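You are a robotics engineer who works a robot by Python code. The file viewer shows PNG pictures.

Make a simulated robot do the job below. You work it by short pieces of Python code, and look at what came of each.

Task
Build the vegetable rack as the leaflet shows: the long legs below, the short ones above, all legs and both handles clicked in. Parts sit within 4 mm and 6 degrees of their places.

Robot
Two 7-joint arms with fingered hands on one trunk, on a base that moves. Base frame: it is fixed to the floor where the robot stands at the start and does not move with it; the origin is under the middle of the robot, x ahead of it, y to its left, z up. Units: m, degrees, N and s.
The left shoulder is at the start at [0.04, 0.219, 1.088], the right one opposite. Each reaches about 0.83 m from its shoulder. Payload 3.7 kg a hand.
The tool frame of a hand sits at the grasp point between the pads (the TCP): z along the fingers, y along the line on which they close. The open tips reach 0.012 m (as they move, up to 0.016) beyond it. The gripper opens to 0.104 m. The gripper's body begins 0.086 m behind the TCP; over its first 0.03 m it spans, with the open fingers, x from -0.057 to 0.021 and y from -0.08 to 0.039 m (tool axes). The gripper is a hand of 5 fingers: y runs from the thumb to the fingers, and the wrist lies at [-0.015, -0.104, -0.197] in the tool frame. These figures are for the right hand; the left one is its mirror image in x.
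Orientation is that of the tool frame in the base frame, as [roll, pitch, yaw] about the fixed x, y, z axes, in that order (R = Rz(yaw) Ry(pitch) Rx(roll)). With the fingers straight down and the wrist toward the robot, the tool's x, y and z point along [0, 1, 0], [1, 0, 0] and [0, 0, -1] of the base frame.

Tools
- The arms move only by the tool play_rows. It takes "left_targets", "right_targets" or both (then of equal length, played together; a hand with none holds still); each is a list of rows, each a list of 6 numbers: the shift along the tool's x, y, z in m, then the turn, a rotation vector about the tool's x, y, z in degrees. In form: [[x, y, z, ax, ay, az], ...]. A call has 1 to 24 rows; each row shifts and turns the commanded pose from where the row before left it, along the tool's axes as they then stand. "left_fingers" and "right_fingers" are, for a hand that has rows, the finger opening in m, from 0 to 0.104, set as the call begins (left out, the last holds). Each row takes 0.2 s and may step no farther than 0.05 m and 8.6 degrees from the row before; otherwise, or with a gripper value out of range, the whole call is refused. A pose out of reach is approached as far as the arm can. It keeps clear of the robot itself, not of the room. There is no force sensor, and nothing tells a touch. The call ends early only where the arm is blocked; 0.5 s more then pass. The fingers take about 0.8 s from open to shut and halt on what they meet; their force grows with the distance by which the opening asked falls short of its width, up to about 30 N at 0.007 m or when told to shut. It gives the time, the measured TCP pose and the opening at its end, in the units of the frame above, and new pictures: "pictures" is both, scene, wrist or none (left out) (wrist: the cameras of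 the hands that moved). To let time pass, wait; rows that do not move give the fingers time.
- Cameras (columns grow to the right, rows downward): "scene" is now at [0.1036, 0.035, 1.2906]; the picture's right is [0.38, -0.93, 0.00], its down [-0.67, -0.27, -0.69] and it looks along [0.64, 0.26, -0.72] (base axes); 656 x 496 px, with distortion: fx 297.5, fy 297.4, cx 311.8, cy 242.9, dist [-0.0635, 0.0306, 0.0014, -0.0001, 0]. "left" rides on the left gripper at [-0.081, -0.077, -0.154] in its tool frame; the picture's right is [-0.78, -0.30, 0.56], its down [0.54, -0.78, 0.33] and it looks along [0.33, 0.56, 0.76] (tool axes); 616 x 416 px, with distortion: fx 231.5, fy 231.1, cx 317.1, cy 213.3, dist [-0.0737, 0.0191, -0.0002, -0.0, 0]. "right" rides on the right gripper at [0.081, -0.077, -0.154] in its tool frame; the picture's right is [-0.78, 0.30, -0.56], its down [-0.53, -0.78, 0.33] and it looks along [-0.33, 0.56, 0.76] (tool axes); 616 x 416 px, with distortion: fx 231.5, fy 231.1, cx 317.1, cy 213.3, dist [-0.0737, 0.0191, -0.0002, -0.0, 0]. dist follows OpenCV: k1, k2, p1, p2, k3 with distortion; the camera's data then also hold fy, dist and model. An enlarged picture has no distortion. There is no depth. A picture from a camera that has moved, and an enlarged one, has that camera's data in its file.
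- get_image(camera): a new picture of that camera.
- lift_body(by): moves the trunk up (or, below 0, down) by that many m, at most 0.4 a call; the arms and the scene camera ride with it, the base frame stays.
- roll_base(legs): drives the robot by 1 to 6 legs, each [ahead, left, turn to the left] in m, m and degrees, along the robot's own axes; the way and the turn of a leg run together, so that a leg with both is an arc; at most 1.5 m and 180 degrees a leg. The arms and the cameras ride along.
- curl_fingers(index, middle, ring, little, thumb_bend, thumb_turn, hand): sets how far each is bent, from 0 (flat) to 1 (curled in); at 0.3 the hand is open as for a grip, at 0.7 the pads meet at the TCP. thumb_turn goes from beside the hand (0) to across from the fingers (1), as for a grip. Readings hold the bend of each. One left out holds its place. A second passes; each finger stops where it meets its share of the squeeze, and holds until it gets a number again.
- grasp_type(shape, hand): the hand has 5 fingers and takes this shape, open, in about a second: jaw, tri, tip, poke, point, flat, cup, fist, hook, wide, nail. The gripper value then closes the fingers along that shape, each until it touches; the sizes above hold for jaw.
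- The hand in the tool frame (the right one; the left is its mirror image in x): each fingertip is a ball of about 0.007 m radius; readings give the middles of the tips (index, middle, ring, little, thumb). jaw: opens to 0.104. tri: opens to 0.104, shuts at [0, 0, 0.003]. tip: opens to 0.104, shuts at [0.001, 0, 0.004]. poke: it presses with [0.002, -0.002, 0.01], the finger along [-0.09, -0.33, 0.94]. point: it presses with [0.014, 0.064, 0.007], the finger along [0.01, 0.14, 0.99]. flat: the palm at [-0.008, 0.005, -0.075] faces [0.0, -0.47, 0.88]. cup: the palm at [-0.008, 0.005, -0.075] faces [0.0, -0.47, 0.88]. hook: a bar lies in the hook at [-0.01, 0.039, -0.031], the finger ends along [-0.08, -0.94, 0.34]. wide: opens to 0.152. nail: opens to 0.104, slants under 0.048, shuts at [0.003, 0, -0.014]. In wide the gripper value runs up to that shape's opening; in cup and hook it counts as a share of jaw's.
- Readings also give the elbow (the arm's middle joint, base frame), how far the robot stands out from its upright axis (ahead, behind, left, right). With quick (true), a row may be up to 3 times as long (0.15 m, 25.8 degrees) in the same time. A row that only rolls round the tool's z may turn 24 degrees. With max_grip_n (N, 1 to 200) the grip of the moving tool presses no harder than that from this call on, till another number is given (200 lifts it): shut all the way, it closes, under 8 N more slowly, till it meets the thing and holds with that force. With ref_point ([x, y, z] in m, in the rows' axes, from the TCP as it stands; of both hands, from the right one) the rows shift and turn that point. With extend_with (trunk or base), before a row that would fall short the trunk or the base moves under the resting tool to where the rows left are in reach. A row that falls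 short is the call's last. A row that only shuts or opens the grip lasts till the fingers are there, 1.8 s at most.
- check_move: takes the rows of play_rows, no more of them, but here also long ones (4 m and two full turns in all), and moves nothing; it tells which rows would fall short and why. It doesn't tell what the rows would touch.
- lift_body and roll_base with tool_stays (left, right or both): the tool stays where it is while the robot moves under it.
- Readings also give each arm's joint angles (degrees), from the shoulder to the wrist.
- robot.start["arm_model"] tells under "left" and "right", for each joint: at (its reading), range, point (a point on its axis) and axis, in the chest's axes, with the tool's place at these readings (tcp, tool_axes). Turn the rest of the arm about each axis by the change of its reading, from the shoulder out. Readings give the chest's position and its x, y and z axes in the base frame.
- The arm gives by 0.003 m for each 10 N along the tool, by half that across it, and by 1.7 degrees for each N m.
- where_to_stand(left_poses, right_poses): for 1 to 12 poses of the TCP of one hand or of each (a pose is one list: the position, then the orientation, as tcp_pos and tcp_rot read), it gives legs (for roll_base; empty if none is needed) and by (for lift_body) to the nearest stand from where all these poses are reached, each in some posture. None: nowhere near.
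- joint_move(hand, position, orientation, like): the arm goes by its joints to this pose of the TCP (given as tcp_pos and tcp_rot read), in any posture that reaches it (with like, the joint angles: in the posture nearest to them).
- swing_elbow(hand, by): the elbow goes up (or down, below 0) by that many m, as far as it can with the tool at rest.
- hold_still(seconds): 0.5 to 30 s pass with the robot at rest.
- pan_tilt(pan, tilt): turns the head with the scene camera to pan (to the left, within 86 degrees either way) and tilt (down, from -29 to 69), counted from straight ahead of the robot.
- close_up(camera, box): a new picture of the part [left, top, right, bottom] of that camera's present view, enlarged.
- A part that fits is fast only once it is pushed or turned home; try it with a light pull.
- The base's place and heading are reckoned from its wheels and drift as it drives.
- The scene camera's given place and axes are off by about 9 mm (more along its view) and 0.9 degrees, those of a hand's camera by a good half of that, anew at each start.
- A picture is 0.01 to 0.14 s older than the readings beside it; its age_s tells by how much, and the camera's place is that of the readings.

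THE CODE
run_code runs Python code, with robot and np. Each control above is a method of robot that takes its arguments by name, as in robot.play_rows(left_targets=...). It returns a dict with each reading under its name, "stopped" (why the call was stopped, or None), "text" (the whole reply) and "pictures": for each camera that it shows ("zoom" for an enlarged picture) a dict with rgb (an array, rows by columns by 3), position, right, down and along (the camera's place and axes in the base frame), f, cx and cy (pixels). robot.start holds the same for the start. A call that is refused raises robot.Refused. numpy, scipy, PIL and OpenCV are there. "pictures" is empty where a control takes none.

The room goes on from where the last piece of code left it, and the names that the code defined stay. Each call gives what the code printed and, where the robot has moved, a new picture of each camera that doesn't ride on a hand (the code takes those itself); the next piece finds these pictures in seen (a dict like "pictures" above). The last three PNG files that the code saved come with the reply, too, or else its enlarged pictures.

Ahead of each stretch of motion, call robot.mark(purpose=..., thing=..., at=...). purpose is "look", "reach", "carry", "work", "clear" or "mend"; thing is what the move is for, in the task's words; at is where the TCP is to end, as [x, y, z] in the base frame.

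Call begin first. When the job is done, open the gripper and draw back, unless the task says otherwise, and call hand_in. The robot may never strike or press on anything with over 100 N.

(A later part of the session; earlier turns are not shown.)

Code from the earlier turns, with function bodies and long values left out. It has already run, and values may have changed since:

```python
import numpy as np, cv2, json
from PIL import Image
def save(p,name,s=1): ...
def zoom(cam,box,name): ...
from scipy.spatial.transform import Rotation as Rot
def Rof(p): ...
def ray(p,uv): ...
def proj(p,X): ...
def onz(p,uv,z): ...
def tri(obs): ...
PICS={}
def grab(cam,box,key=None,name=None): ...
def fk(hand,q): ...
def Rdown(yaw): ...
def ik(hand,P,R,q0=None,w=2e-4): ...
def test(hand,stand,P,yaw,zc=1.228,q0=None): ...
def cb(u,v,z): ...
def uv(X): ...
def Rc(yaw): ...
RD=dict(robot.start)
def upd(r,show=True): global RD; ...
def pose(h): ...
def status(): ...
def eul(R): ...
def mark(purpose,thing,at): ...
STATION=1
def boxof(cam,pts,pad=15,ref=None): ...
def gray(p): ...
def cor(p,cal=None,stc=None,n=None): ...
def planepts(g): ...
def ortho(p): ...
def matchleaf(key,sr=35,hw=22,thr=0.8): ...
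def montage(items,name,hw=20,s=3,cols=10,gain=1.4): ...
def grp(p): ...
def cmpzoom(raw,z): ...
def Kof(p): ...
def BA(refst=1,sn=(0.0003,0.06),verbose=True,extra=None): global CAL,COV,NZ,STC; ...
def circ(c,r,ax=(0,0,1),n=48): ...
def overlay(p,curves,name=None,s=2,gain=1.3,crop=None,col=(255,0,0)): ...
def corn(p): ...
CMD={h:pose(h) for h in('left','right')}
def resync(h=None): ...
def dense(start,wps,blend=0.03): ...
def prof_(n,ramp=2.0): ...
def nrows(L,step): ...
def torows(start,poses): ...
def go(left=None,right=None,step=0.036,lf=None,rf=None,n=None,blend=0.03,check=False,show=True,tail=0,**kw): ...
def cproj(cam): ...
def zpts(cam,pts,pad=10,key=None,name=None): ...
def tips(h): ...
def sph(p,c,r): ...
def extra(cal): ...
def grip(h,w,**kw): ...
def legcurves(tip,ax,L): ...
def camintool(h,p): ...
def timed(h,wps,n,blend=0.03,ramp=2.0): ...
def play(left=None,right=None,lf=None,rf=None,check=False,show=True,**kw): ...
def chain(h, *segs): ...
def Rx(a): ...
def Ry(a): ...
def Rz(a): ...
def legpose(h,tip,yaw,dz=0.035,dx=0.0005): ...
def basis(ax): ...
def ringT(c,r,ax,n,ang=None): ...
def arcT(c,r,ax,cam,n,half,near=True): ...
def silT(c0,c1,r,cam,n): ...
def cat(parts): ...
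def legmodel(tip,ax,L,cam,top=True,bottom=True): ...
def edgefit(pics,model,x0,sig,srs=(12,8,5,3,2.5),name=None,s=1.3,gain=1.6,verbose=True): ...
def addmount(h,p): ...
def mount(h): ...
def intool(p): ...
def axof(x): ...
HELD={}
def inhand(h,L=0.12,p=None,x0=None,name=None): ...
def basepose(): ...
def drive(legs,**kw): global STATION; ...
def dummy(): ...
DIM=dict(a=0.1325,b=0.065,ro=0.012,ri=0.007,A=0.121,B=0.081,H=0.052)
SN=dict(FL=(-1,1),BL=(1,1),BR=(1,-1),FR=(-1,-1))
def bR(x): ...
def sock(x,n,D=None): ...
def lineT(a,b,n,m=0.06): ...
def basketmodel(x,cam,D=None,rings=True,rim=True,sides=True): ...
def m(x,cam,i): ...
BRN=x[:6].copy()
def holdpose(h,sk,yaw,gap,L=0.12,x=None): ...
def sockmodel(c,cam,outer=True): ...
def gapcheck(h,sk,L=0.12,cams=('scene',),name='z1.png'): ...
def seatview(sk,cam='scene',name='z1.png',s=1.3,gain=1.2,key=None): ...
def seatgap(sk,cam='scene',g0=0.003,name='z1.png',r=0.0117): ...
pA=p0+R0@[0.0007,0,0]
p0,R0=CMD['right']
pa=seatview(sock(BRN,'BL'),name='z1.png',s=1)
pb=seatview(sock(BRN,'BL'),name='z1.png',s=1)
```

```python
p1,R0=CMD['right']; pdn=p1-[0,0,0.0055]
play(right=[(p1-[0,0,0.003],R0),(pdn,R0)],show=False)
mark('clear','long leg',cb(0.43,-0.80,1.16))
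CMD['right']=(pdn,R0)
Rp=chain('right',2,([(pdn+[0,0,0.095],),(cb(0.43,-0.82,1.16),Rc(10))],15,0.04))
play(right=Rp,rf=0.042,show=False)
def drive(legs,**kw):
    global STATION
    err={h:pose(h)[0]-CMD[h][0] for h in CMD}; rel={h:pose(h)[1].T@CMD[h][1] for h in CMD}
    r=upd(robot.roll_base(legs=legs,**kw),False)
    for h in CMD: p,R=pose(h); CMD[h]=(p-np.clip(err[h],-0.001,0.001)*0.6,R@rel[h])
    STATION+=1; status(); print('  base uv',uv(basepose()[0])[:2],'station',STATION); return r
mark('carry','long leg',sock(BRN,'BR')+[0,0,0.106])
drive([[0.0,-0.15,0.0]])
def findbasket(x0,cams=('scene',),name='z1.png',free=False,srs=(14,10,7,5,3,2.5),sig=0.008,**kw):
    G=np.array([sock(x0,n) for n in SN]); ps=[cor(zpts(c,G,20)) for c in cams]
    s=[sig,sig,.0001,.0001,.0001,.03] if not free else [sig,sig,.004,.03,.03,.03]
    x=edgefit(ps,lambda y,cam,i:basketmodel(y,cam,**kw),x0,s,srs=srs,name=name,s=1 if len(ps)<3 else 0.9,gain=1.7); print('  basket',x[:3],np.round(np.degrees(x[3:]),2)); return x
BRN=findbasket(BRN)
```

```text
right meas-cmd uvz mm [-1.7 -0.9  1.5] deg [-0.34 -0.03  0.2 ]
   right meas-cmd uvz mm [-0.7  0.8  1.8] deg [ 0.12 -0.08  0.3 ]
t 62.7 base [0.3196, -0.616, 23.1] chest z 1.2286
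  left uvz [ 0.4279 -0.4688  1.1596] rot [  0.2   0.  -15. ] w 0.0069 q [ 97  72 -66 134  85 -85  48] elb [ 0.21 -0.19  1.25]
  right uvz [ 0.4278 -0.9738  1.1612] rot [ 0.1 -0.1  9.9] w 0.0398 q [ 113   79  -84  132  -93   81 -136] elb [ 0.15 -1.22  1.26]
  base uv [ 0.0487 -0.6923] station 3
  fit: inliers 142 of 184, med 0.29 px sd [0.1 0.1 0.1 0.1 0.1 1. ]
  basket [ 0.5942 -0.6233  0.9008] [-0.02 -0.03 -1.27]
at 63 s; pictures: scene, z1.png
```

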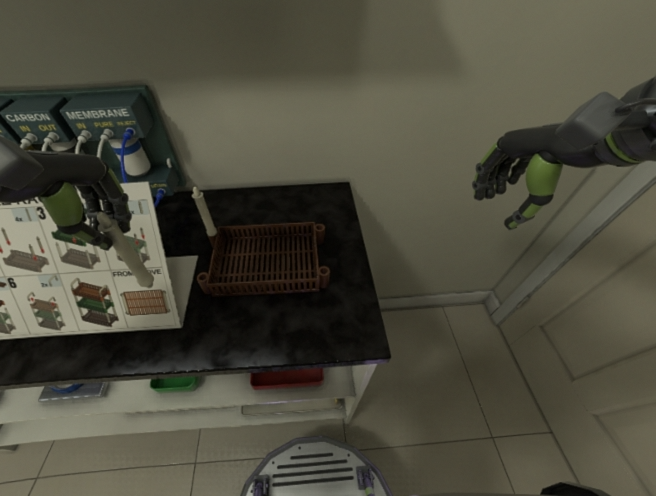

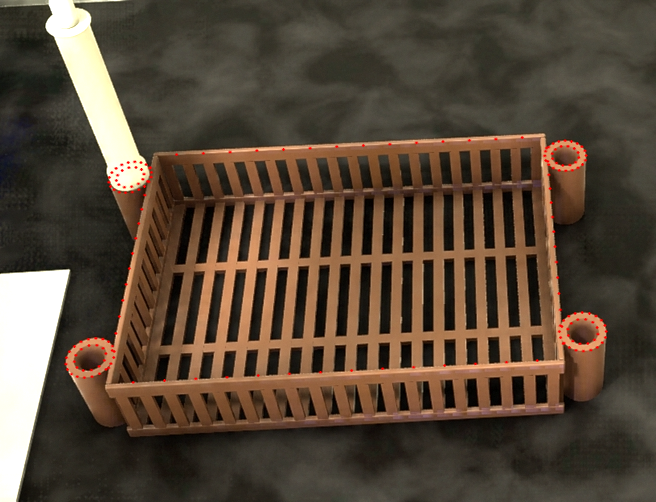

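```python
HELD['left']=inhand('left')
sk=sock(BRN,'BR'); tL=holdpose('left',sk,-22,0.030)
Lp=chain('left',([(cb(0.615,-0.72,1.11),tL[1]),(tL[0]+[0,0,0.03],tL[1]),tL],13,0.05))
play(left=Lp)
ds=gapcheck('left',sk)
```

```text
fit: inliers 63 of 102, med 0.57 px sd [0.4 0.4 0.7 2.1 2. ]
left tip [-0.0011  0.0001 -0.0346] at pads [-0.0005 -0.0009  0.004 ] bottom [ 0.0011 -0.0036  0.1049] tilt [-0.9  1.5]
t 65.7 base [0.3195, -0.6159, 23.1] chest z 1.224
  left uvz [ 0.6591 -0.7571  1.035 ] rot [ -0.8  -1.4 -21.8] w 0.0076 q [ 86   9 -82  71  59 -66  45] elb [ 0.4  -0.45  1.2 ]
  right uvz [ 0.4281 -0.9726  1.162 ] rot [ 0.1 -0.1 10.1] w 0.0398 q [ 114   79  -83  131  -92   82 -136] elb [ 0.16 -1.22  1.26]
   left meas-cmd uvz mm [ 1.8 -1.4 -0.8] deg [0.16 0.08 0.21]
  fit: inliers 78 of 102, med 0.28 px sd [0.3 0.3 0.6 1.8 1.7]
left tip [-0.0004 -0.0005 -0.0334] at pads [-0.0001 -0.0009  0.004 ] bottom [ 0.0006 -0.0019  0.1061] tilt [-0.4  0.6]
   left socket-plug uvz mm [ -2.4   1.2 -11.1] | leg vs FK [-1.4  0.8] socket vs model [-0.5 -0.4]
   scene socket-plug uvz mm [ -3.8   1.7 -11.1] | leg vs FK [0.7 0.7] socket vs model [0.2 0. ]
   leg axis uv deg [-0.6  0.7] shoulder gap mm 28.1
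at 66 s; pictures: scene, z1.png
```

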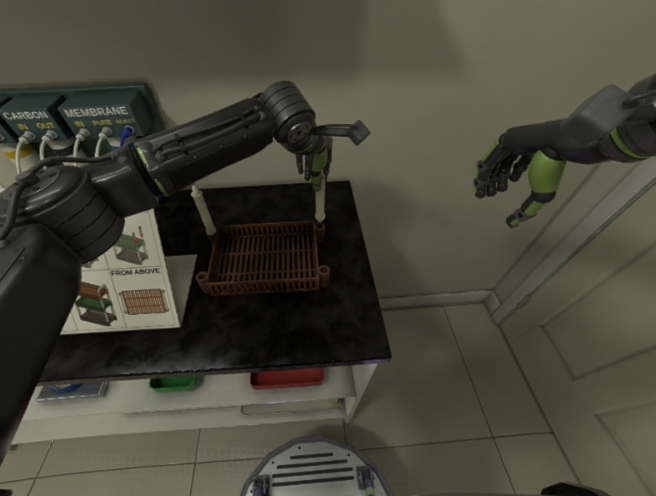

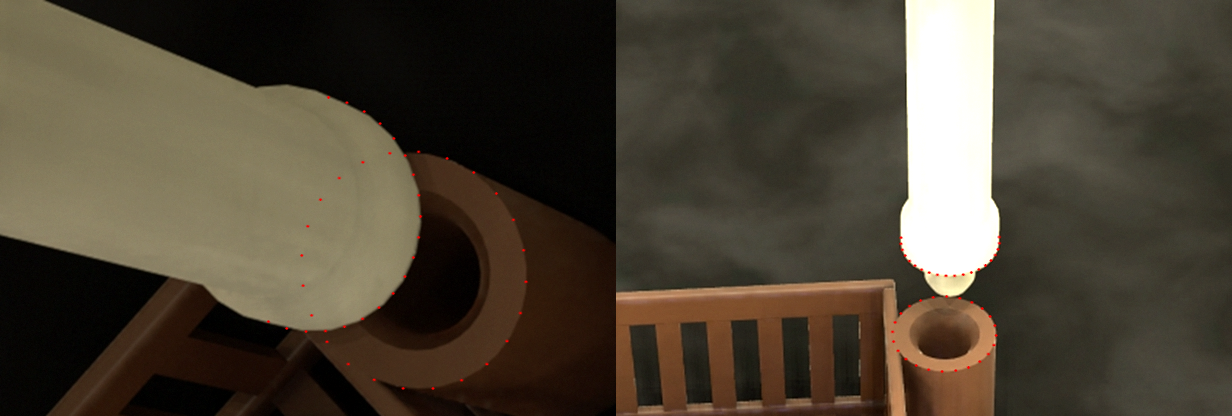

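```python
def enter(h,d,L=0.12,gap=0.0065,n=5):
    # d: socket minus plug point (17 mm under the shoulder)
    x=HELD[h]; ax=axof(x); P,R=pose(h); plug_t=x[:3]-ax*(L+0.0195+0.017); p0,R0=CMD[h]
    dR=Rot.from_rotvec(np.cross(R@ax,[0,0,1.])).as_matrix(); R1=dR@R0
    pA=p0+R0@plug_t-R1@plug_t+[d[0],d[1],0]; drop=(-d[2]+0.017)-gap
    play(**{h:chain(h,([(pA-[0,0,0.006],R1),(pA-[0,0,drop],R1)],n,0.004))},show=False)
def push(h,depth=0.013,grip=12):
    p0,R0=CMD[h]; mark('work',THING,p0-[0,0,0.0065])
    play(**{h:[(p0-[0,0,depth*f],R0) for f in(0.05,0.2,0.45,0.7,0.88,1.0)],h[0]+'f':0.0},max_grip_n=grip,show=False)
THING='long leg'
enter('left',ds[0])
HELD['left']=inhand('left'); g=seatgap(sk,g0=0.0065,name='z2.png')
if 0.004<g<0.009:
    push('left',depth=g+0.0065); HELD['left']=inhand('left'); pa=seatview(sk,s=1)
```

```text
left meas-cmd uvz mm [ 0.9 -0.1  0.8] deg [ 0.02 -0.02  0.2 ]
  fit: inliers 80 of 102, med 0.26 px sd [0.3 0.3 0.6 1.8 1.7]
left tip [-0.0003 -0.0005 -0.0333] at pads [-0.     -0.0008  0.004 ] bottom [ 0.0005 -0.0018  0.1062] tilt [-0.3  0.5]
   gap mm 8.6 socket shift [ 0.3 -0.1  0. ]
   left meas-cmd uvz mm [ 1.4 -0.1  5.5] deg [ 0.02 -0.55  0.21]
  fit: inliers 78 of 102, med 0.25 px sd [0.4 0.3 0.6 1.9 1.7]
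left tip [-0.0002  0.0006 -0.034 ] at pads [ 0.     -0.0004  0.004 ] bottom [ 0.0007 -0.0028  0.1054] tilt [-0.4  1.4]
at 68 s; pictures: scene, z2.png, z1.png
```

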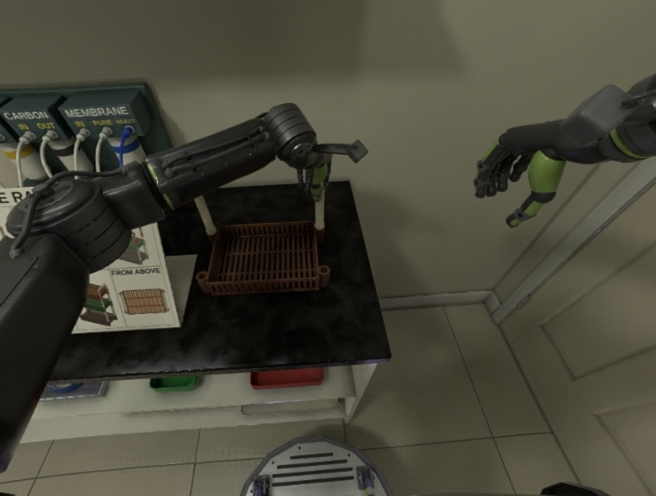

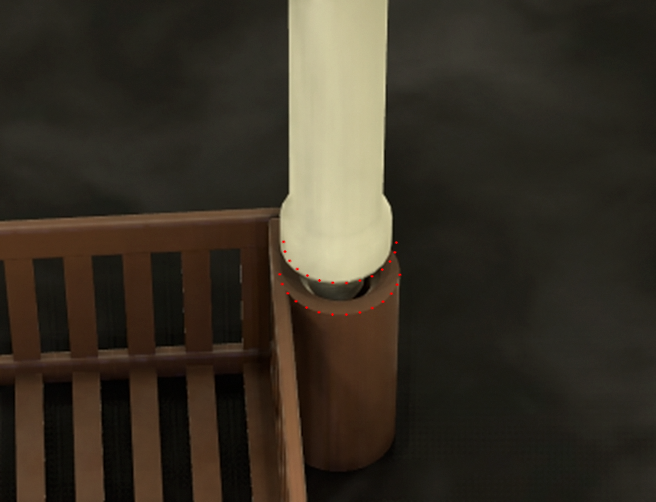

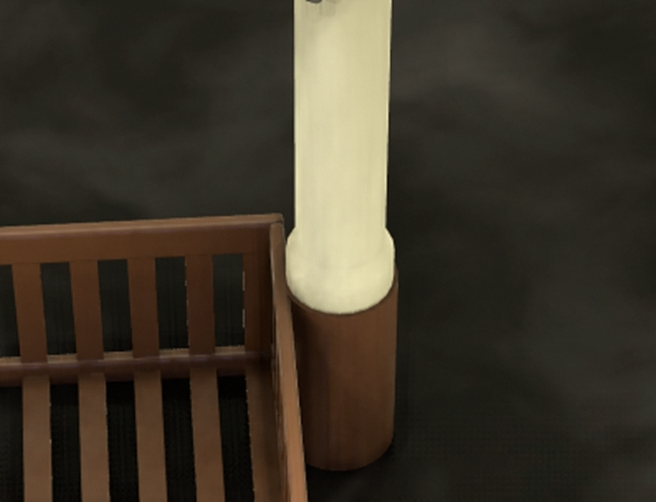

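```python
def pull(h,sk,up=0.0095,before=None):
    p0,R0=CMD[h]
    play(**{h:[(p0+[0,0,up*f],R0) for f in(0.3,0.7,1.0)]},show=False)
    pb=seatview(sk,s=1); Image.fromarray(np.hstack([before['rgb'][120:,180:480],pb['rgb'][120:,180:480]])).save('z1.png')
pull('left',sk,before=pa)
```

```text
left meas-cmd uvz mm [ 1.  -0.2  0.2] deg [ 0.08 -0.15  0.2 ]
at 69 s; pictures: scene, z1.png
```

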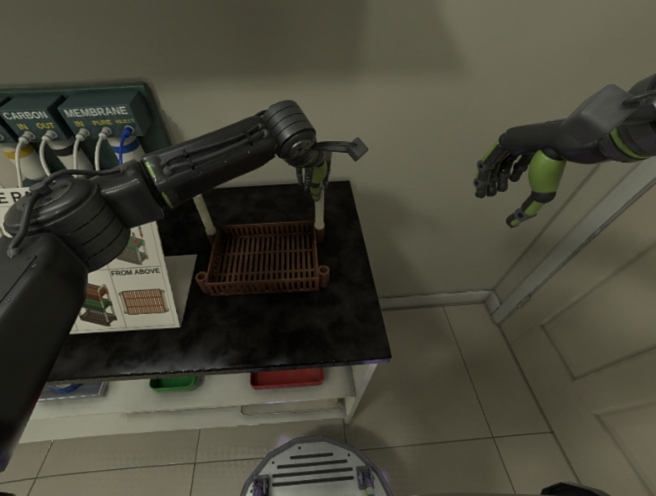

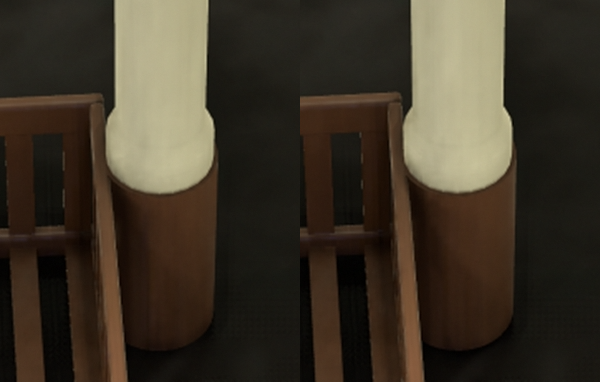

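```python
pull('left',sk,up=0.003,before=pa)
```

```text
left meas-cmd uvz mm [ 1.1  0.2 -0.9] deg [ 0.08 -0.15  0.2 ]
at 70 s; pictures: scene, z1.png
```

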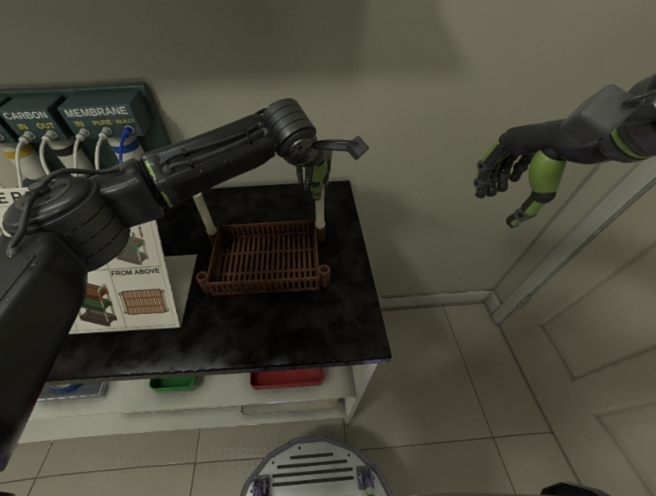

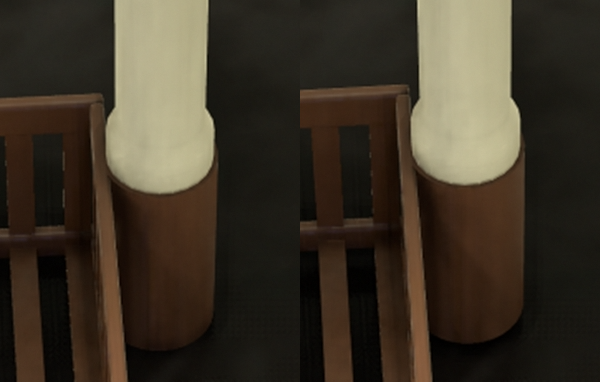

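```python
def letgo(h,down,wps,n,wait=2,f=0.042):
    p1,R0=CMD[h]; pdn=p1-[0,0,down]
    if down: play(**{h:[(p1-[0,0,down*0.6],R0),(pdn,R0)]},show=False)
    mark('clear',THING,wps[-1][0])
    return play(**{h:chain(h,wait,([(pdn+[0,0,0.095],)]+wps,n,0.04)),h[0]+'f':f},show=False)
letgo('left',0.0035,[(cb(0.42,-0.48,1.16),Rc(-10))],15)
mark('mend','fallen long leg',cb(-0.905,1.17,0.012))
upd(robot.pan_tilt(pan=86,tilt=28))
overlay(cproj('scene'),[],'z1.png',s=1.6,gain=1.3)
```

```text
left meas-cmd uvz mm [0.7 1.6 0.4] deg [ 0.08 -0.15  0.2 ]
   left meas-cmd uvz mm [ 0.2  2.1 -1.4] deg [ 0.18 -0.13 -0.  ]
t 78.8 base [0.3195, -0.6159, 23.1] chest z 1.2188
  left uvz [ 0.4204 -0.4775  1.1589] rot [  0.2  -0.1 -10. ] w 0.0413 q [ 99  68 -66 136  84 -91  57] elb [ 0.22 -0.19  1.25]
  right uvz [ 0.4282 -0.9713  1.1629] rot [ 0.  0. 10.] w 0.0398 q [ 115   78  -84  131  -92   82 -137] elb [ 0.16 -1.22  1.26]
at 79 s; pictures: scene, z1.png
```

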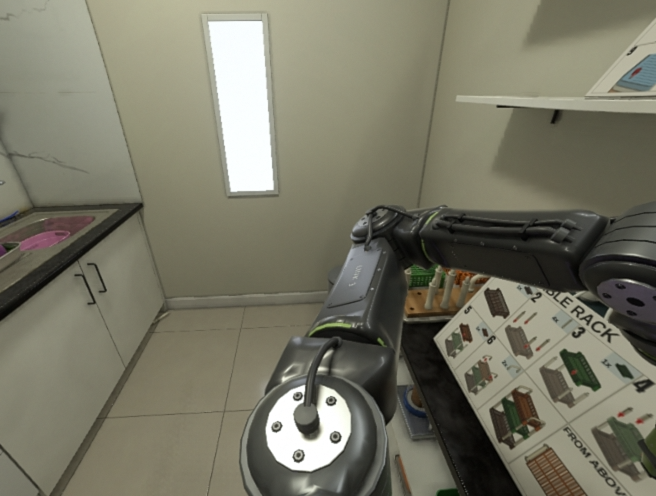

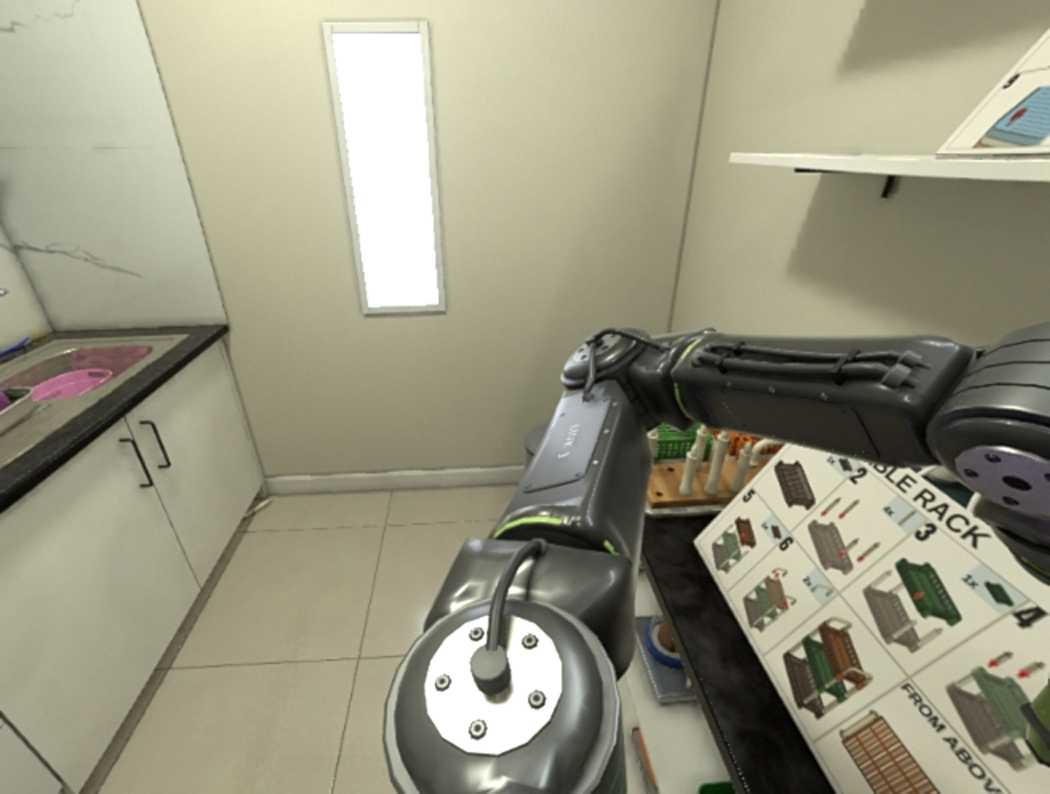

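```python
s=cor(cproj('scene')); PICS['s11']=cproj('scene')
p=grab('scene',[540,10,656,125],'S11sh'); overlay(p,[],'z1.png',s=1,gain=1.1)
p=grab('scene',[120,275,215,360],'S11fl'); overlay(p,[],'z2.png',s=1.3,gain=1.3)
def onu(p,q,u):
    o,v=ray(p,q); o=uv(o);v=uv(v); return o+v*(u-o[0])/v[0]
def onv(p,q,vv):
    o,v=ray(p,q); o=uv(o);v=uv(v); return o+v*(vv-o[1])/v[1]
print('cam',uv(s['position']))
print('bracket on wall',onu(s,(555,122),0.85),onu(s,(558,110),0.85))
for u in(0.58,0.6,0.63,0.65): print('shelf front',onu(s,(456,99),u),onu(s,(655,105),u))
print('floor',[uv(onz(s,q,0)) for q in[(55,495),(103,418),(168,308),(325,303)]])
```

```text
cam [ 0.0787 -0.5936  1.4582]
bracket on wall [0.85   0.2567 1.3745] [0.85   0.2605 1.4063]
shelf front [0.58   0.3402 1.433 ] [ 0.58   -0.1884  1.4362]
shelf front [0.6    0.3774 1.432 ] [ 0.6    -0.1723  1.4353]
shelf front [0.63   0.4333 1.4305] [ 0.63  -0.148  1.434]
shelf front [0.65   0.4706 1.4295] [ 0.65   -0.1319  1.4331]
floor [array([-0.9487,  0.0633,  0.    ]), array([-0.934 ,  0.3729,  0.    ]), array([-0.9007,  1.2283,  0.    ]), array([0.2944, 1.1905, 0.    ])]
at 79 s; pictures: z1.png, z2.png
```

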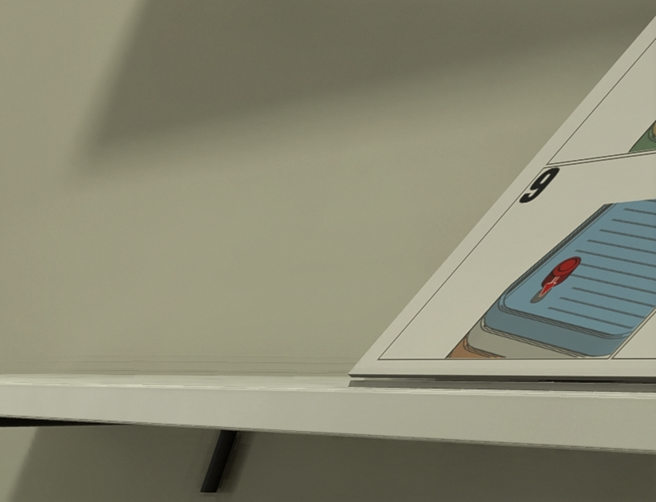

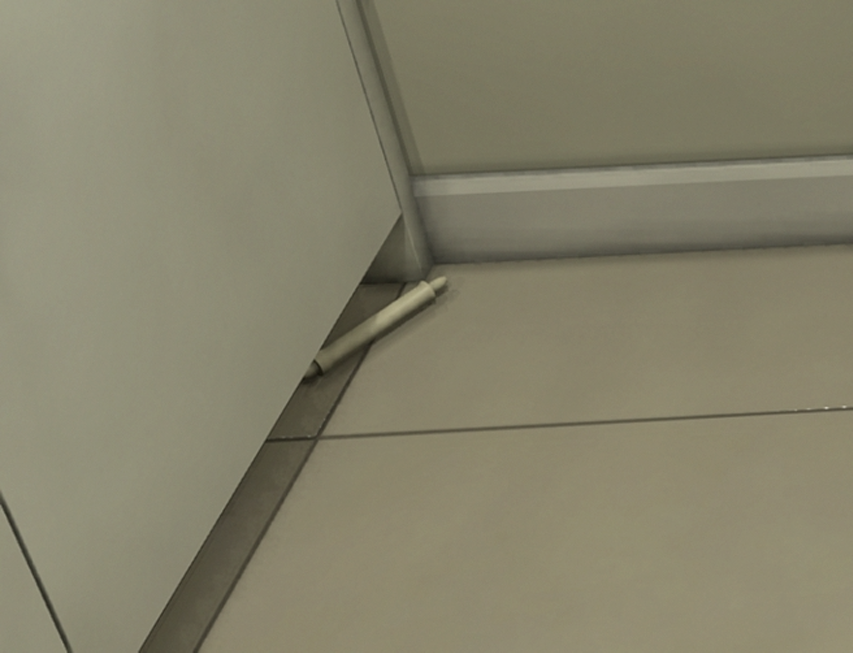

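```python
def arcleg(du,dv,dth):
    # displacement in the counter frame -> one leg along the robot's own axes
    d=basepose()[1].T@cb(du,dv,0); th=np.radians(dth)
    if abs(th)<1e-3: return [float(d[0]),float(d[1]),float(dth)]
    M=np.array([[np.sin(th),-(1-np.cos(th))],[1-np.cos(th),np.sin(th)]])/th
    a=np.linalg.solve(M,d[:2]); return [float(a[0]),float(a[1]),float(dth)]
drive([arcleg(-0.29,0.75,0),arcleg(-0.07,0.58,90)])
upd(robot.pan_tilt(pan=45,tilt=60),False)
overlay(cproj('scene'),[],'z1.png',s=1.6,gain=1.3)
```

```text
t 87.0 base [-0.5375, 0.4689, 111.2] chest z 1.2194
  left uvz [-0.5106  1.0221  1.1597] rot [ 0.1 -0.1 78.2] w 0.0413 q [ 99  68 -65 136  85 -91  57] elb [-0.81  0.84  1.25]
  right uvz [-0.016   1.0155  1.1623] rot [ 0.1  0.  98.2] w 0.0398 q [ 115   79  -84  131  -92   82 -137] elb [0.22 0.74 1.26]
  base uv [-0.3071  0.6438] station 4
at 89 s; pictures: scene, z1.png
```

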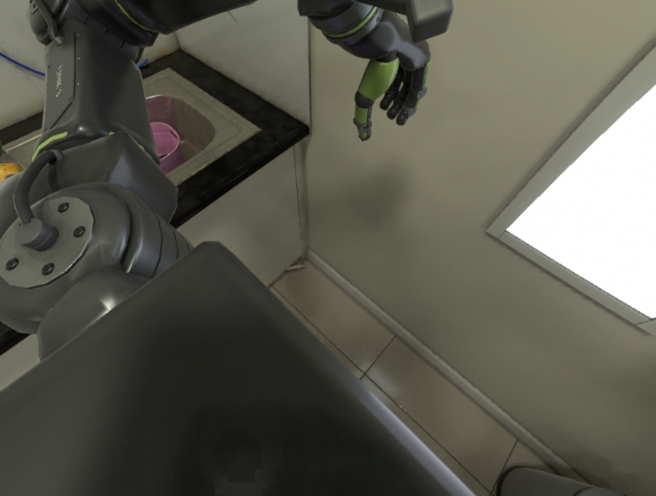

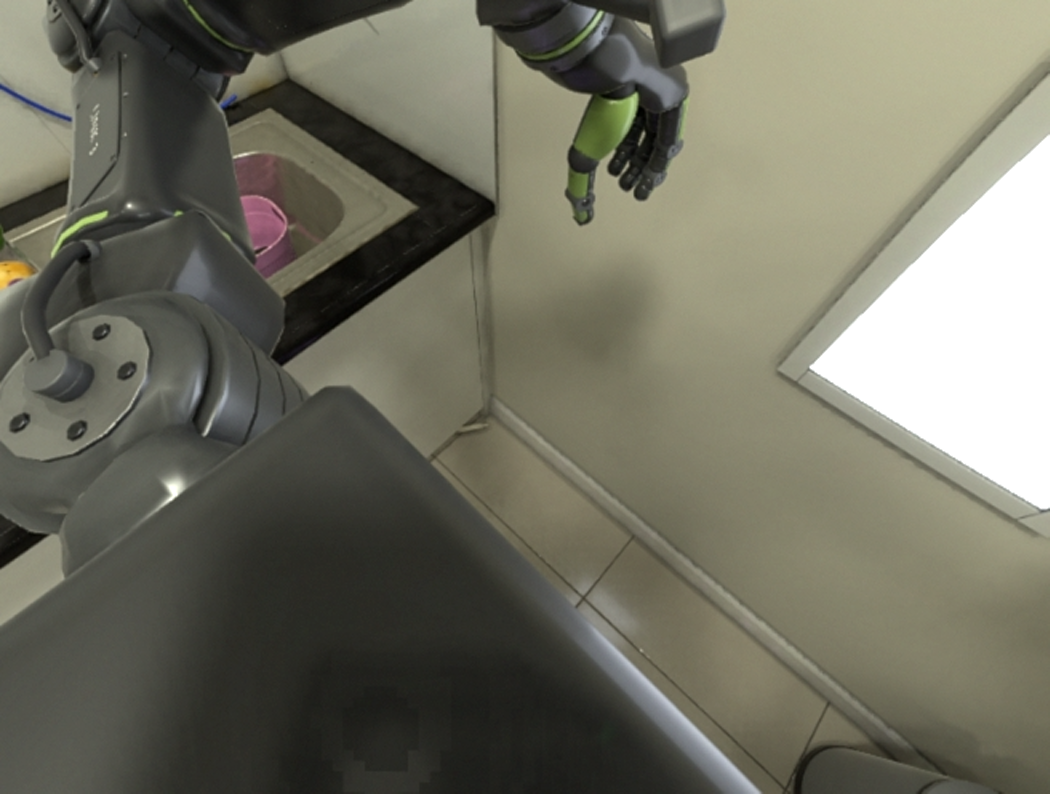

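```python
s=cor(cproj('scene')); PICS['s12']=cproj('scene')
p=grab('scene',[255,215,355,305],'S12fl'); overlay(p,[],'z1.png',s=1.5,gain=1.4)
print('skirt floor',[uv(onz(s,np.array(q)/1.6,0)) for q in[(632,537),(828,704)]],'tile',[uv(onz(s,np.array(q)/1.6,0)) for q in[(582,601),(437,459)]])
print('top edge',[uv(onz(s,np.array(q)/1.6,0.85)) for q in[(492,203),(285,338)]])
def Rrob(yaw,a=0,b=0): return Rdown(yaw)@Rx(a)@Ry(b)
def ikshow(h,P,R,q0):
    q,e=ik(h,np.array(P),R,q0); pts=fk(h,q)[2]; print(h,P,'err %.4f'%e,np.round(q),'elbow',np.round(pts[3],2),'wrist',np.round(pts[5],2)); return q
for q0 in ([10,20,-60,40,60,-20,0],[10,20,0,40,0,20,0],[10,20,0,40,0,-20,0],[10,20,-30,40,-120,20,170]):
    ikshow('left',[0.235,0.435,-0.753],Rrob(65,-5),q0)
    ikshow('left',[0.12,0.39,-0.750],Rrob(57,12),q0)
    ikshow('left',[0.18,0.40,-0.55],Rrob(57,0),q0)
ikshow('right',[0.17,-0.40,-0.42],Rrob(-20,0),[30,30,-40,110,-150,70,-100])
```

```text
skirt floor [array([-0.3042,  1.2133,  0.    ]), array([0.2993, 1.2034, 0.    ])] tile [array([-0.3051,  0.9785,  0.    ]), array([-0.9001,  0.9985,  0.    ])]
top edge [array([-0.8541,  1.2348,  0.85  ]), array([-0.8766,  0.8106,  0.85  ])]
left [0.235, 0.435, -0.753] err 0.0000 [ -4.  17. -19.  36. 128.  35. -49.] elbow [ 0.04  0.31 -0.3 ] wrist [ 0.17  0.33 -0.57]
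left [0.12, 0.39, -0.75] err 0.0000 [-19.  -3.  36.  58.  -3. -18.  26.] elbow [-0.05  0.22 -0.3 ] wrist [ 0.07  0.35 -0.54]
left [0.18, 0.4, -0.55] err 0.0000 [-33. -13.  32. 112. -11. -44.  32.] elbow [-0.12  0.16 -0.27] wrist [ 0.11  0.32 -0.35]
left [0.235, 0.435, -0.753] err 0.0000 [  8.  -6.  74.  36.   9.   9. -22.] elbow [ 0.09  0.21 -0.31] wrist [ 0.17  0.33 -0.57]
left [0.12, 0.39, -0.75] err 0.0000 [-18.  -4.  39.  58.  -0. -18.  21.] elbow [-0.05  0.21 -0.31] wrist [ 0.07  0.35 -0.54]
left [0.18, 0.4, -0.55] err 0.0000 [-29. -20.  39. 112.  -7. -42.  19.] elbow [-0.09  0.12 -0.27] wrist [ 0.11  0.32 -0.35]
left [0.235, 0.435, -0.753] err 0.0000 [ -5.  13.  -5.  36. -62. -31. 127.] elbow [ 0.03  0.29 -0.31] wrist [ 0.17  0.33 -0.57]
left [0.12, 0.39, -0.75] err 0.0000 [-18.  -4.  39.  58.  -0. -18.  21.] elbow [-0.05  0.21 -0.31] wrist [ 0.07  0.35 -0.54]
left [0.18, 0.4, -0.55] err 0.0000 [-30. -19.  38. 112.  -8. -43.  21.] elbow [-0.1   0.13 -0.27] wrist [ 0.11  0.32 -0.35]
left [0.235, 0.435, -0.753] err 0.0000 [ -4.   9.   9.  36. -72. -27. 123.] elbow [ 0.03  0.27 -0.31] wrist [ 0.17  0.33 -0.57]
left [0.12, 0.39, -0.75] err 0.0000 [-16.  35. -44.  58. -24. -33. 130.] elbow [-0.02  0.39 -0.26] wrist [ 0.07  0.35 -0.54]
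left [0.18, 0.4, -0.55] err 0.0000 [-31.  59. -36. 112. -16. -69. 126.] elbow [-0.04  0.48 -0.16] wrist [ 0.11  0.32 -0.35]
right [0.17, -0.4, -0.42] err 0.0301 [  95.  133. -145.  134. -162.   32. -125.] elbow [-0.17 -0.46 -0.04] wrist [ 0.07 -0.41 -0.2 ]
at 89 s; pictures: z1.png
```

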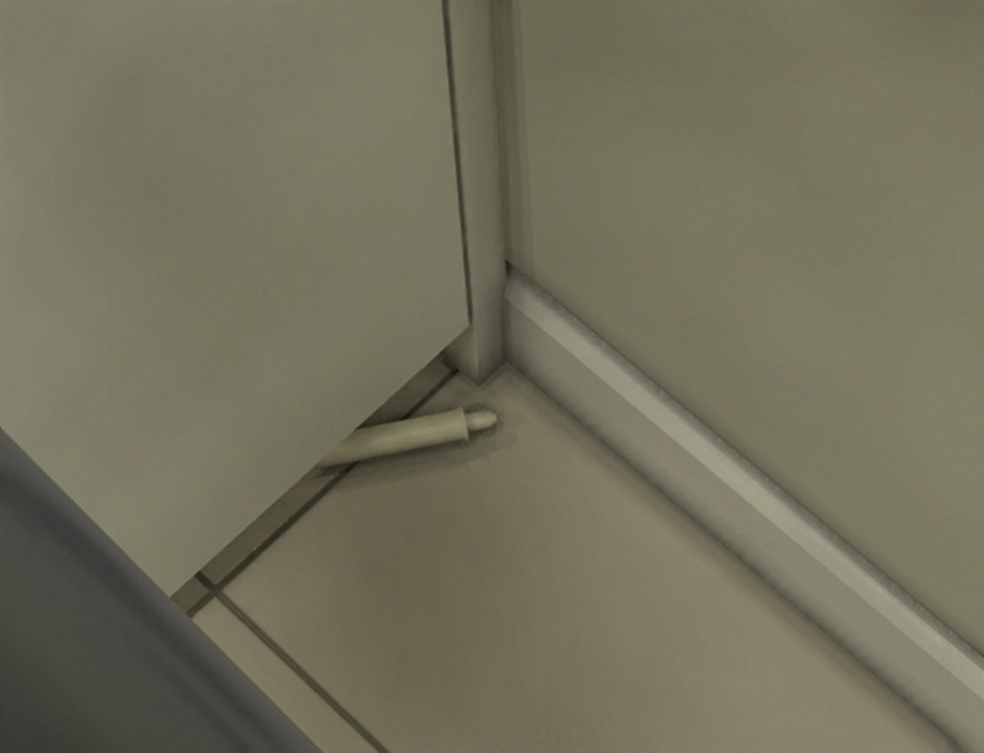

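```python
pc=cor(p)
for nm,q,z in [('tip',(497,419),0.0117),('flange',(466,424),0.0117),('tube',(350,446),0.0117),('panel inner foot',(479,386),0),('panel/skirt foot',(507,362),0),('tile x',(214,590),0),('skirt',(950,745),0)]:
    print(nm,uv(onz(pc,np.array(q)/1.5,z)))
print('door corner',[uv(onz(pc,np.array((470,325))/1.5,z)) for z in(0.06,0.08,0.1)])
def chest():
    return np.array(RD['chest position'],float),np.array(RD['chest axes'],float).T
def rob(P,R):
    c,A=chest(); A=Rz(np.degrees(np.arctan2(A[1,0],A[0,0]))); return c+A@np.array(P,float),A@R
qa=np.array(RD['left_joint angles']); qb=ikshow('left',[0.20,0.36,-0.58],Rrob(50,-5),[-20,20,-15,95,-15,-45,75])
for s_ in np.linspace(0,1,9):
    q=qa+(qb-qa)*s_;p_,R,pts=fk('left',q);print(np.round(s_,2),p_,R[:,2],np.round(pts[3],2))
Rp=chain('right',([rob([0.36,-0.52,-0.06],Rrob(-30)),rob([0.17,-0.70,-0.06],Rrob(-68))],17,0.1))
play(right=Rp,check=True)
dummy()
```

```text
tip [-0.8613  1.1946  0.0117]
flange [-0.8733  1.1789  0.0117]
tube [-0.9162  1.1192  0.0117]
panel inner foot [-0.8901  1.2078  0.    ]
panel/skirt foot [-0.8887  1.2323  0.    ]
tile x [-0.9134  0.9981  0.    ]
skirt [-0.5233  1.2231  0.    ]
door corner [array([-0.9006,  1.214 ,  0.06  ]), array([-0.8925,  1.2067,  0.08  ]), array([-0.8844,  1.1994,  0.1   ])]
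left [0.2, 0.36, -0.58] err 0.0000 [-40.  17.  -3. 105. -36. -50.  86.] elbow [-0.14  0.31 -0.25] wrist [ 0.11  0.28 -0.39]
0.0 [ 0.3685  0.2197 -0.0592] [ 0.0031  0.0012 -1.    ] [0.17 0.51 0.03]
0.12 [ 0.4248  0.1895 -0.0868] [ 0.0782 -0.1117 -0.9907] [ 0.2   0.49 -0.01]
0.25 [ 0.4705  0.165  -0.1257] [ 0.1427 -0.2372 -0.9609] [ 0.22  0.47 -0.07]
0.38 [ 0.5033  0.1549 -0.1782] [ 0.2043 -0.3412 -0.9175] [ 0.21  0.45 -0.14]
0.5 [ 0.5178  0.1651 -0.2475] [ 0.2657 -0.3907 -0.8813] [ 0.17  0.42 -0.2 ]
0.62 [ 0.504   0.1964 -0.3339] [ 0.3117 -0.3664 -0.8767] [ 0.11  0.4  -0.25]
0.75 [ 0.4499  0.2447 -0.43  ] [ 0.3101 -0.268  -0.9121] [ 0.03  0.37 -0.28]
0.88 [ 0.3479  0.3021 -0.5193] [ 0.2282 -0.114  -0.9669] [-0.06  0.34 -0.28]
1.0 [ 0.2   0.36 -0.58] [ 0.056   0.0668 -0.9962] [-0.14  0.31 -0.25]
every row is in reach
right fingertips at the last pose, as now bent (base frame): [[0.07, 0.912, 1.157], [0.082, 0.9, 1.157], [0.094, 0.888, 1.16], [0.105, 0.879, 1.173], [0.033, 0.868, 1.158]]
at 89 s; pictures: scene, z1.png
```

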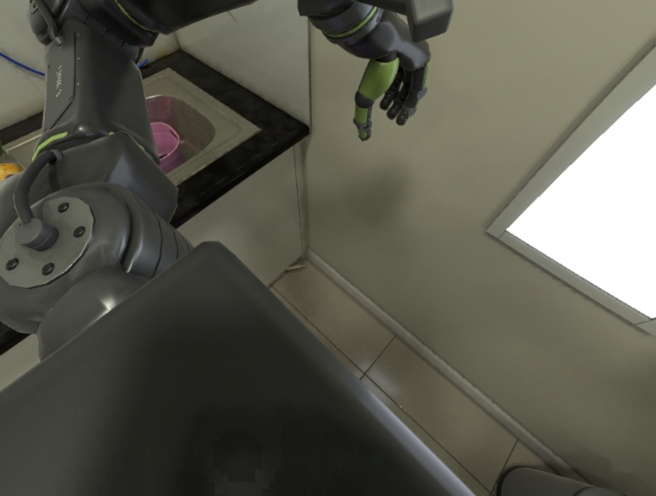

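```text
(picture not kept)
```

```python
Lp=chain('left',([rob([0.42,0.30,-0.30],Rrob(15,-22)),rob([0.20,0.35,-0.62],Rrob(50,-5))],21,0.15))
r=play(Lp,Rp,check=True)
if r['text'].startswith('every row'):
    play(Lp,Rp); print(RD['stands out'])
dummy()
```

```text
left hand would fall short: row 4, 5, 6, 7, 8, 9, 10, 11, 12, 13, 14, 15, 16, 17, 18, 19 (row 4: joint 4 at its end (1 is at the shoulder); short by 0.021 m and 3.0 degrees; another posture of the arm reaches the last pose; with extend_with the robot looks for a place from which the rows are in reach)
left fingertips at the last pose, as now bent (base frame): [[-0.962, 0.549, 0.597], [-0.967, 0.533, 0.597], [-0.973, 0.518, 0.601], [-0.979, 0.504, 0.615], [-0.91, 0.525, 0.593]]
right fingertips at the last pose, as now bent (base frame): [[0.07, 0.912, 1.157], [0.082, 0.9, 1.157], [0.094, 0.888, 1.16], [0.105, 0.879, 1.173], [0.033, 0.868, 1.158]]
at 89 s; pictures: scene, z1.png
```

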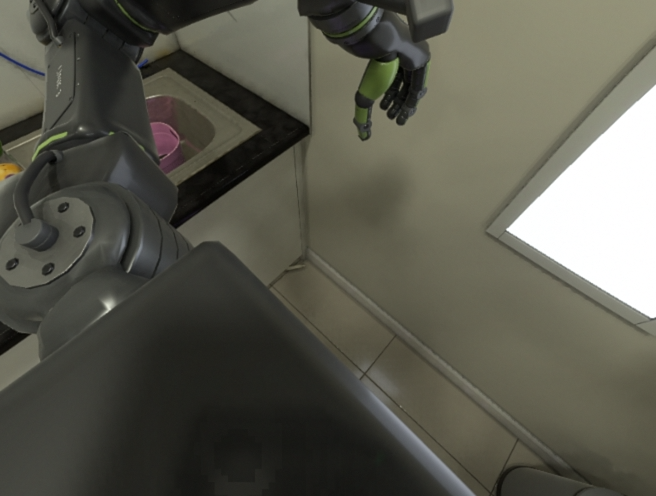

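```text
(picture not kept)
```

```python
WT={'left':np.array([0.015,-0.1045,-0.1972]),'right':np.array([-0.015,-0.1045,-0.1972])}
def bywrist(h,W,R): return rob(np.array(W)-R@WT[h],R)
Lp=chain('left',([bywrist('left',[0.335,0.26,0.04],Rrob(0,0)),bywrist('left',[0.335,0.29,-0.14],Rrob(15,0)),rob([0.20,0.35,-0.62],Rrob(50,-5))],21,0.08))
r=play(Lp,Rp,check=True)
if r['text'].startswith('every row'):
    play(Lp,Rp); print(RD['stands out'])
dummy()
```

```text
every row is in reach
left fingertips at the last pose, as now bent (base frame): [[-0.962, 0.549, 0.597], [-0.967, 0.533, 0.597], [-0.973, 0.518, 0.601], [-0.978, 0.504, 0.614], [-0.91, 0.525, 0.593]]
right fingertips at the last pose, as now bent (base frame): [[0.07, 0.912, 1.157], [0.082, 0.9, 1.157], [0.094, 0.888, 1.16], [0.105, 0.879, 1.173], [0.033, 0.868, 1.158]]
t 93.8 base [-0.5376, 0.4689, 111.2] chest z 1.2267
  left uvz [-0.6486  0.8607  0.5986] rot [ -0.2  -5.1 137.8] w 0.0413 q [  16   50 -100   93  -15  -77  152] elb [-0.75  0.76  1.02]
  right uvz [0.4022 0.7935 1.162 ] rot [ 0.1  0.  20.1] w 0.0398 q [ 111  119  -72  101 -120   98 -144] elb [0.2  0.53 1.19]
   left meas-cmd uvz mm [-2.2  1.4 -2.3] deg [ 0.22 -0.06 -0.01]
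   right meas-cmd uvz mm [0.6 4.3 1.1] deg [0.09 0.03 0.29]
[0.26, 0.295, 0.52, 0.77]
at 94 s; pictures: scene, z1.png
```

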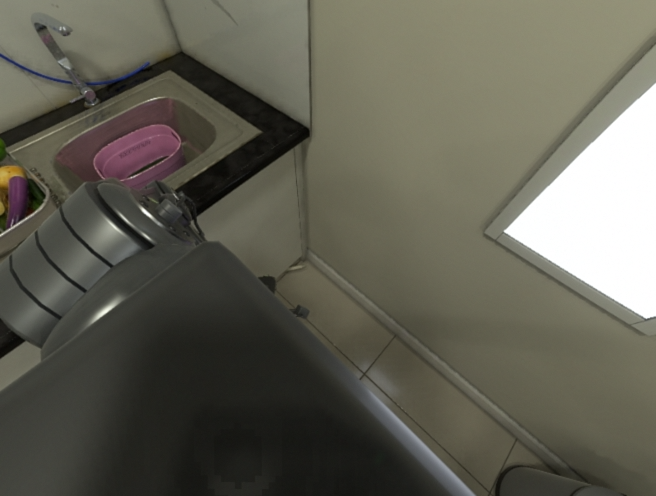

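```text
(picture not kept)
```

```python
upd(robot.swing_elbow(hand='left',by=-0.045)); print(RD['stands out'])
c,A=chest(); print('elbow',A.T@(np.array(RD['left_elbow'])-c),'chest-base',A.T@(c-basepose()[0]))
r=upd(robot.grasp_type(shape='point',hand='left'),False); print(RD['left_fingertips'],RD['left_bend'])
overlay(cproj('left'),[],'z1.png',s=1.6,gain=1.4)
```

```text
t 96.2 base [-0.5376, 0.4689, 111.2] chest z 1.2276
  left uvz [-0.6486  0.8607  0.5987] rot [ -0.2  -5.1 137.7] w 0.0413 q [-31  28 -22  93 -39 -55 108] elb [-0.67  0.57  0.98]
  right uvz [0.4016 0.7926 1.1621] rot [ 0.1  0.  20.1] w 0.0398 q [ 111  119  -72  101 -120   99 -144] elb [0.2  0.54 1.19]
[0.26, 0.295, 0.436, 0.77]
elbow [-0.0899  0.3656 -0.2504] chest-base [ 0.0009 -0.0011  1.2276]
[[-0.0138, 0.0647, -0.0015], [0.0083, -0.0079, -0.051], [0.0245, -0.0105, -0.0565], [0.0381, -0.0101, -0.0615], [-0.0193, 0.0343, -0.0274]] [0.27, 0.96, 0.96, 0.96, 0.96, 0.57]
at 98 s; pictures: scene, z1.png
```

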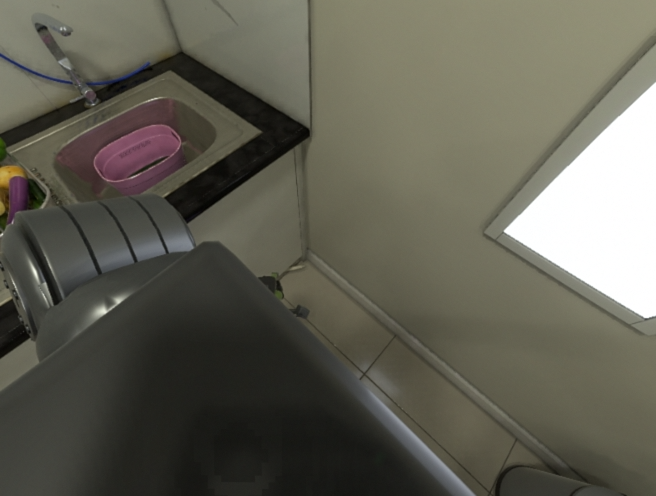

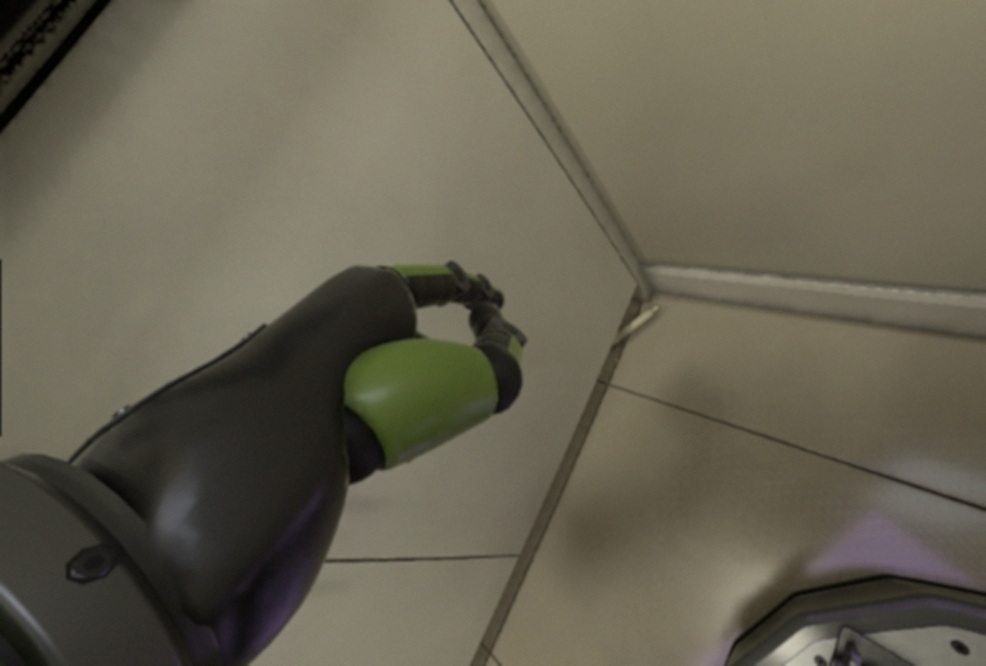

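```python
Lp=chain('left',([bywrist('left',[0.145,0.315,-0.46],Rrob(66,-8))],6))
r=play(Lp,check=True)
if r['text'].startswith('every row'):
    play(Lp,show=False); print(RD['stands out'],RD['left_joint angles'])
    if RD['stands out'][2]<0.50:
        drive([arcleg(-0.04,0.235,0)])
        def lift(by,**kw):
            z0=RD['chest position'][2]; err={h:pose(h)[0]-CMD[h][0] for h in CMD}
            r=upd(robot.lift_body(by=by,**kw),False)
            for h in CMD: CMD[h]=(pose(h)[0]-np.clip(err[h],-0.001,0.001)*0.6,CMD[h][1])
            status(); print(RD['stands out'],RD['trunk travel left (down, up)']); return r
        lift(-0.35)
overlay(cproj('left'),[],'z1.png',s=1.6,gain=1.4)
```

```text
every row is in reach
left fingertips at the last pose, as now bent (base frame): [[-1.076, 0.531, 0.595], [-0.998, 0.504, 0.635], [-0.996, 0.488, 0.64], [-0.995, 0.475, 0.643], [-1.042, 0.535, 0.616]]
   left meas-cmd uvz mm [-0.3  3.7 -1.4] deg [ 0.36  0.05 -0.11]
[0.263, 0.295, 0.49, 0.77] [-26.2, 26.1, -14.1, 83.1, -35.8, -56.2, 112.9]
t 101.9 base [-0.6688, 0.6742, 111.2] chest z 1.2282
  left uvz [-0.7657  1.1164  0.5864] rot [ -0.3  -8.2 153.6] w 0.0 q [-26  26 -14  83 -36 -56 113] elb [-0.7   0.83  0.96]
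  right uvz [0.3623 1.0308 1.1624] rot [-0.1  0.  20.3] w 0.0398 q [ 111  119  -72  101 -120   99 -144] elb [0.16 0.78 1.19]
  base uv [-0.346   0.8844] station 5
t 106.6 base [-0.6688, 0.6741, 111.2] chest z 0.8809
  left uvz [-0.7652  1.1161  0.2371] rot [ -0.3  -8.2 153.6] w 0.0 q [-26  26 -14  83 -36 -56 113] elb [-0.7   0.83  0.62]
  right uvz [0.3622 1.0313 0.8129] rot [ 0.   0.  20.3] w 0.0398 q [ 110  119  -73  101 -120   98 -144] elb [0.16 0.78 0.84]
[0.263, 0.46, 0.491, 0.769] [-0.115, 0.356]
at 107 s; pictures: scene, z1.png
```

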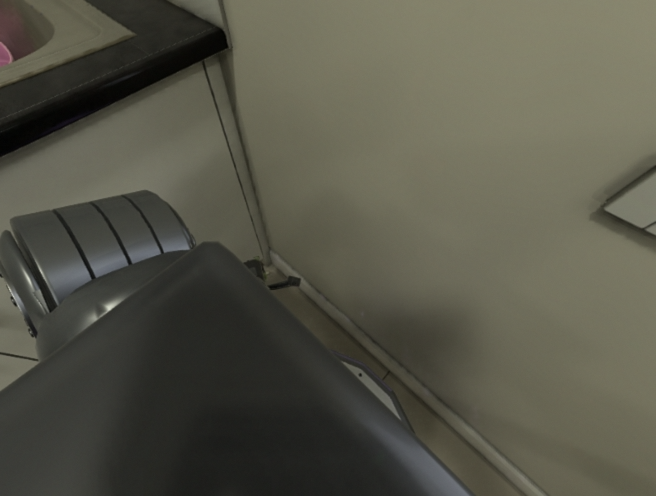

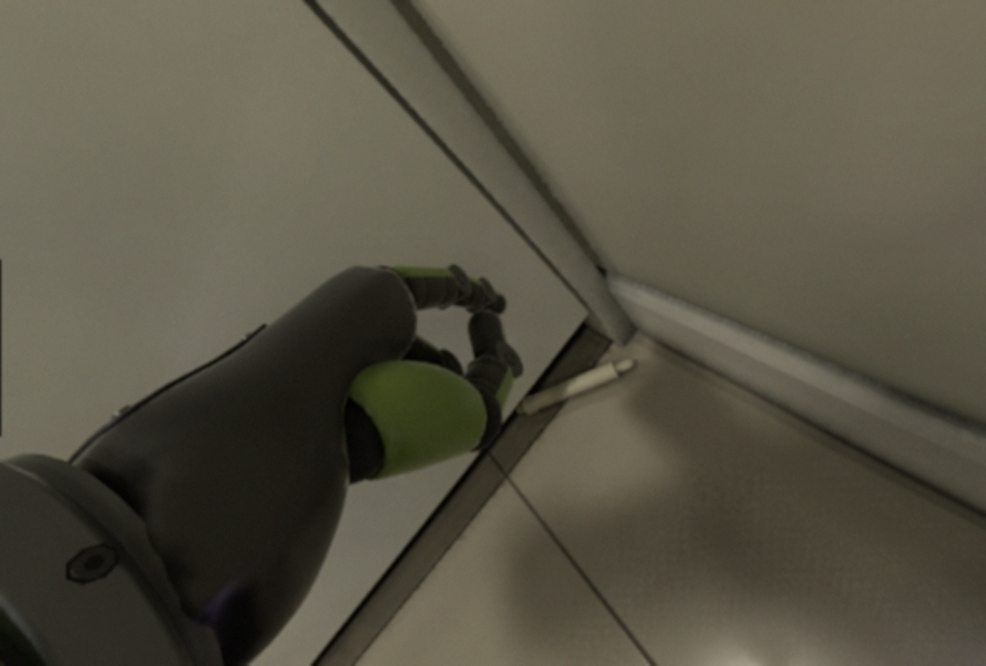

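```python
pa=grab('left',[310,150,440,280],'L13'); overlay(pa,[],'z1.png',s=1.6,gain=1.4)
lift(-0.113); print(RD['left_fingertips'],RD['left_bend'])
pb=grab('left',[300,130,440,270],'L14'); overlay(pb,[],'z2.png',s=1.6,gain=1.4)
```

```text
t 108.6 base [-0.6688, 0.6741, 111.2] chest z 0.7655
  left uvz [-0.7649  1.1164  0.1235] rot [ -0.3  -8.2 153.6] w 0.0 q [-26  26 -14  83 -36 -56 113] elb [-0.7   0.83  0.5 ]
  right uvz [0.362  1.0311 0.7012] rot [ 0.   0.  20.3] w 0.0398 q [ 110  119  -72  101 -120   99 -144] elb [0.16 0.77 0.72]
[0.264, 0.48, 0.491, 0.769] [-0.002, 0.469]
[[-0.0144, 0.063, -0.0004], [0.009, -0.0072, -0.0581], [0.0251, -0.0107, -0.062], [0.0377, -0.0098, -0.0666], [-0.017, 0.0306, -0.027]] [0.28, 1.0, 1.0, 1.0, 0.99, 0.87]
at 109 s; pictures: scene, z1.png, z2.png
```

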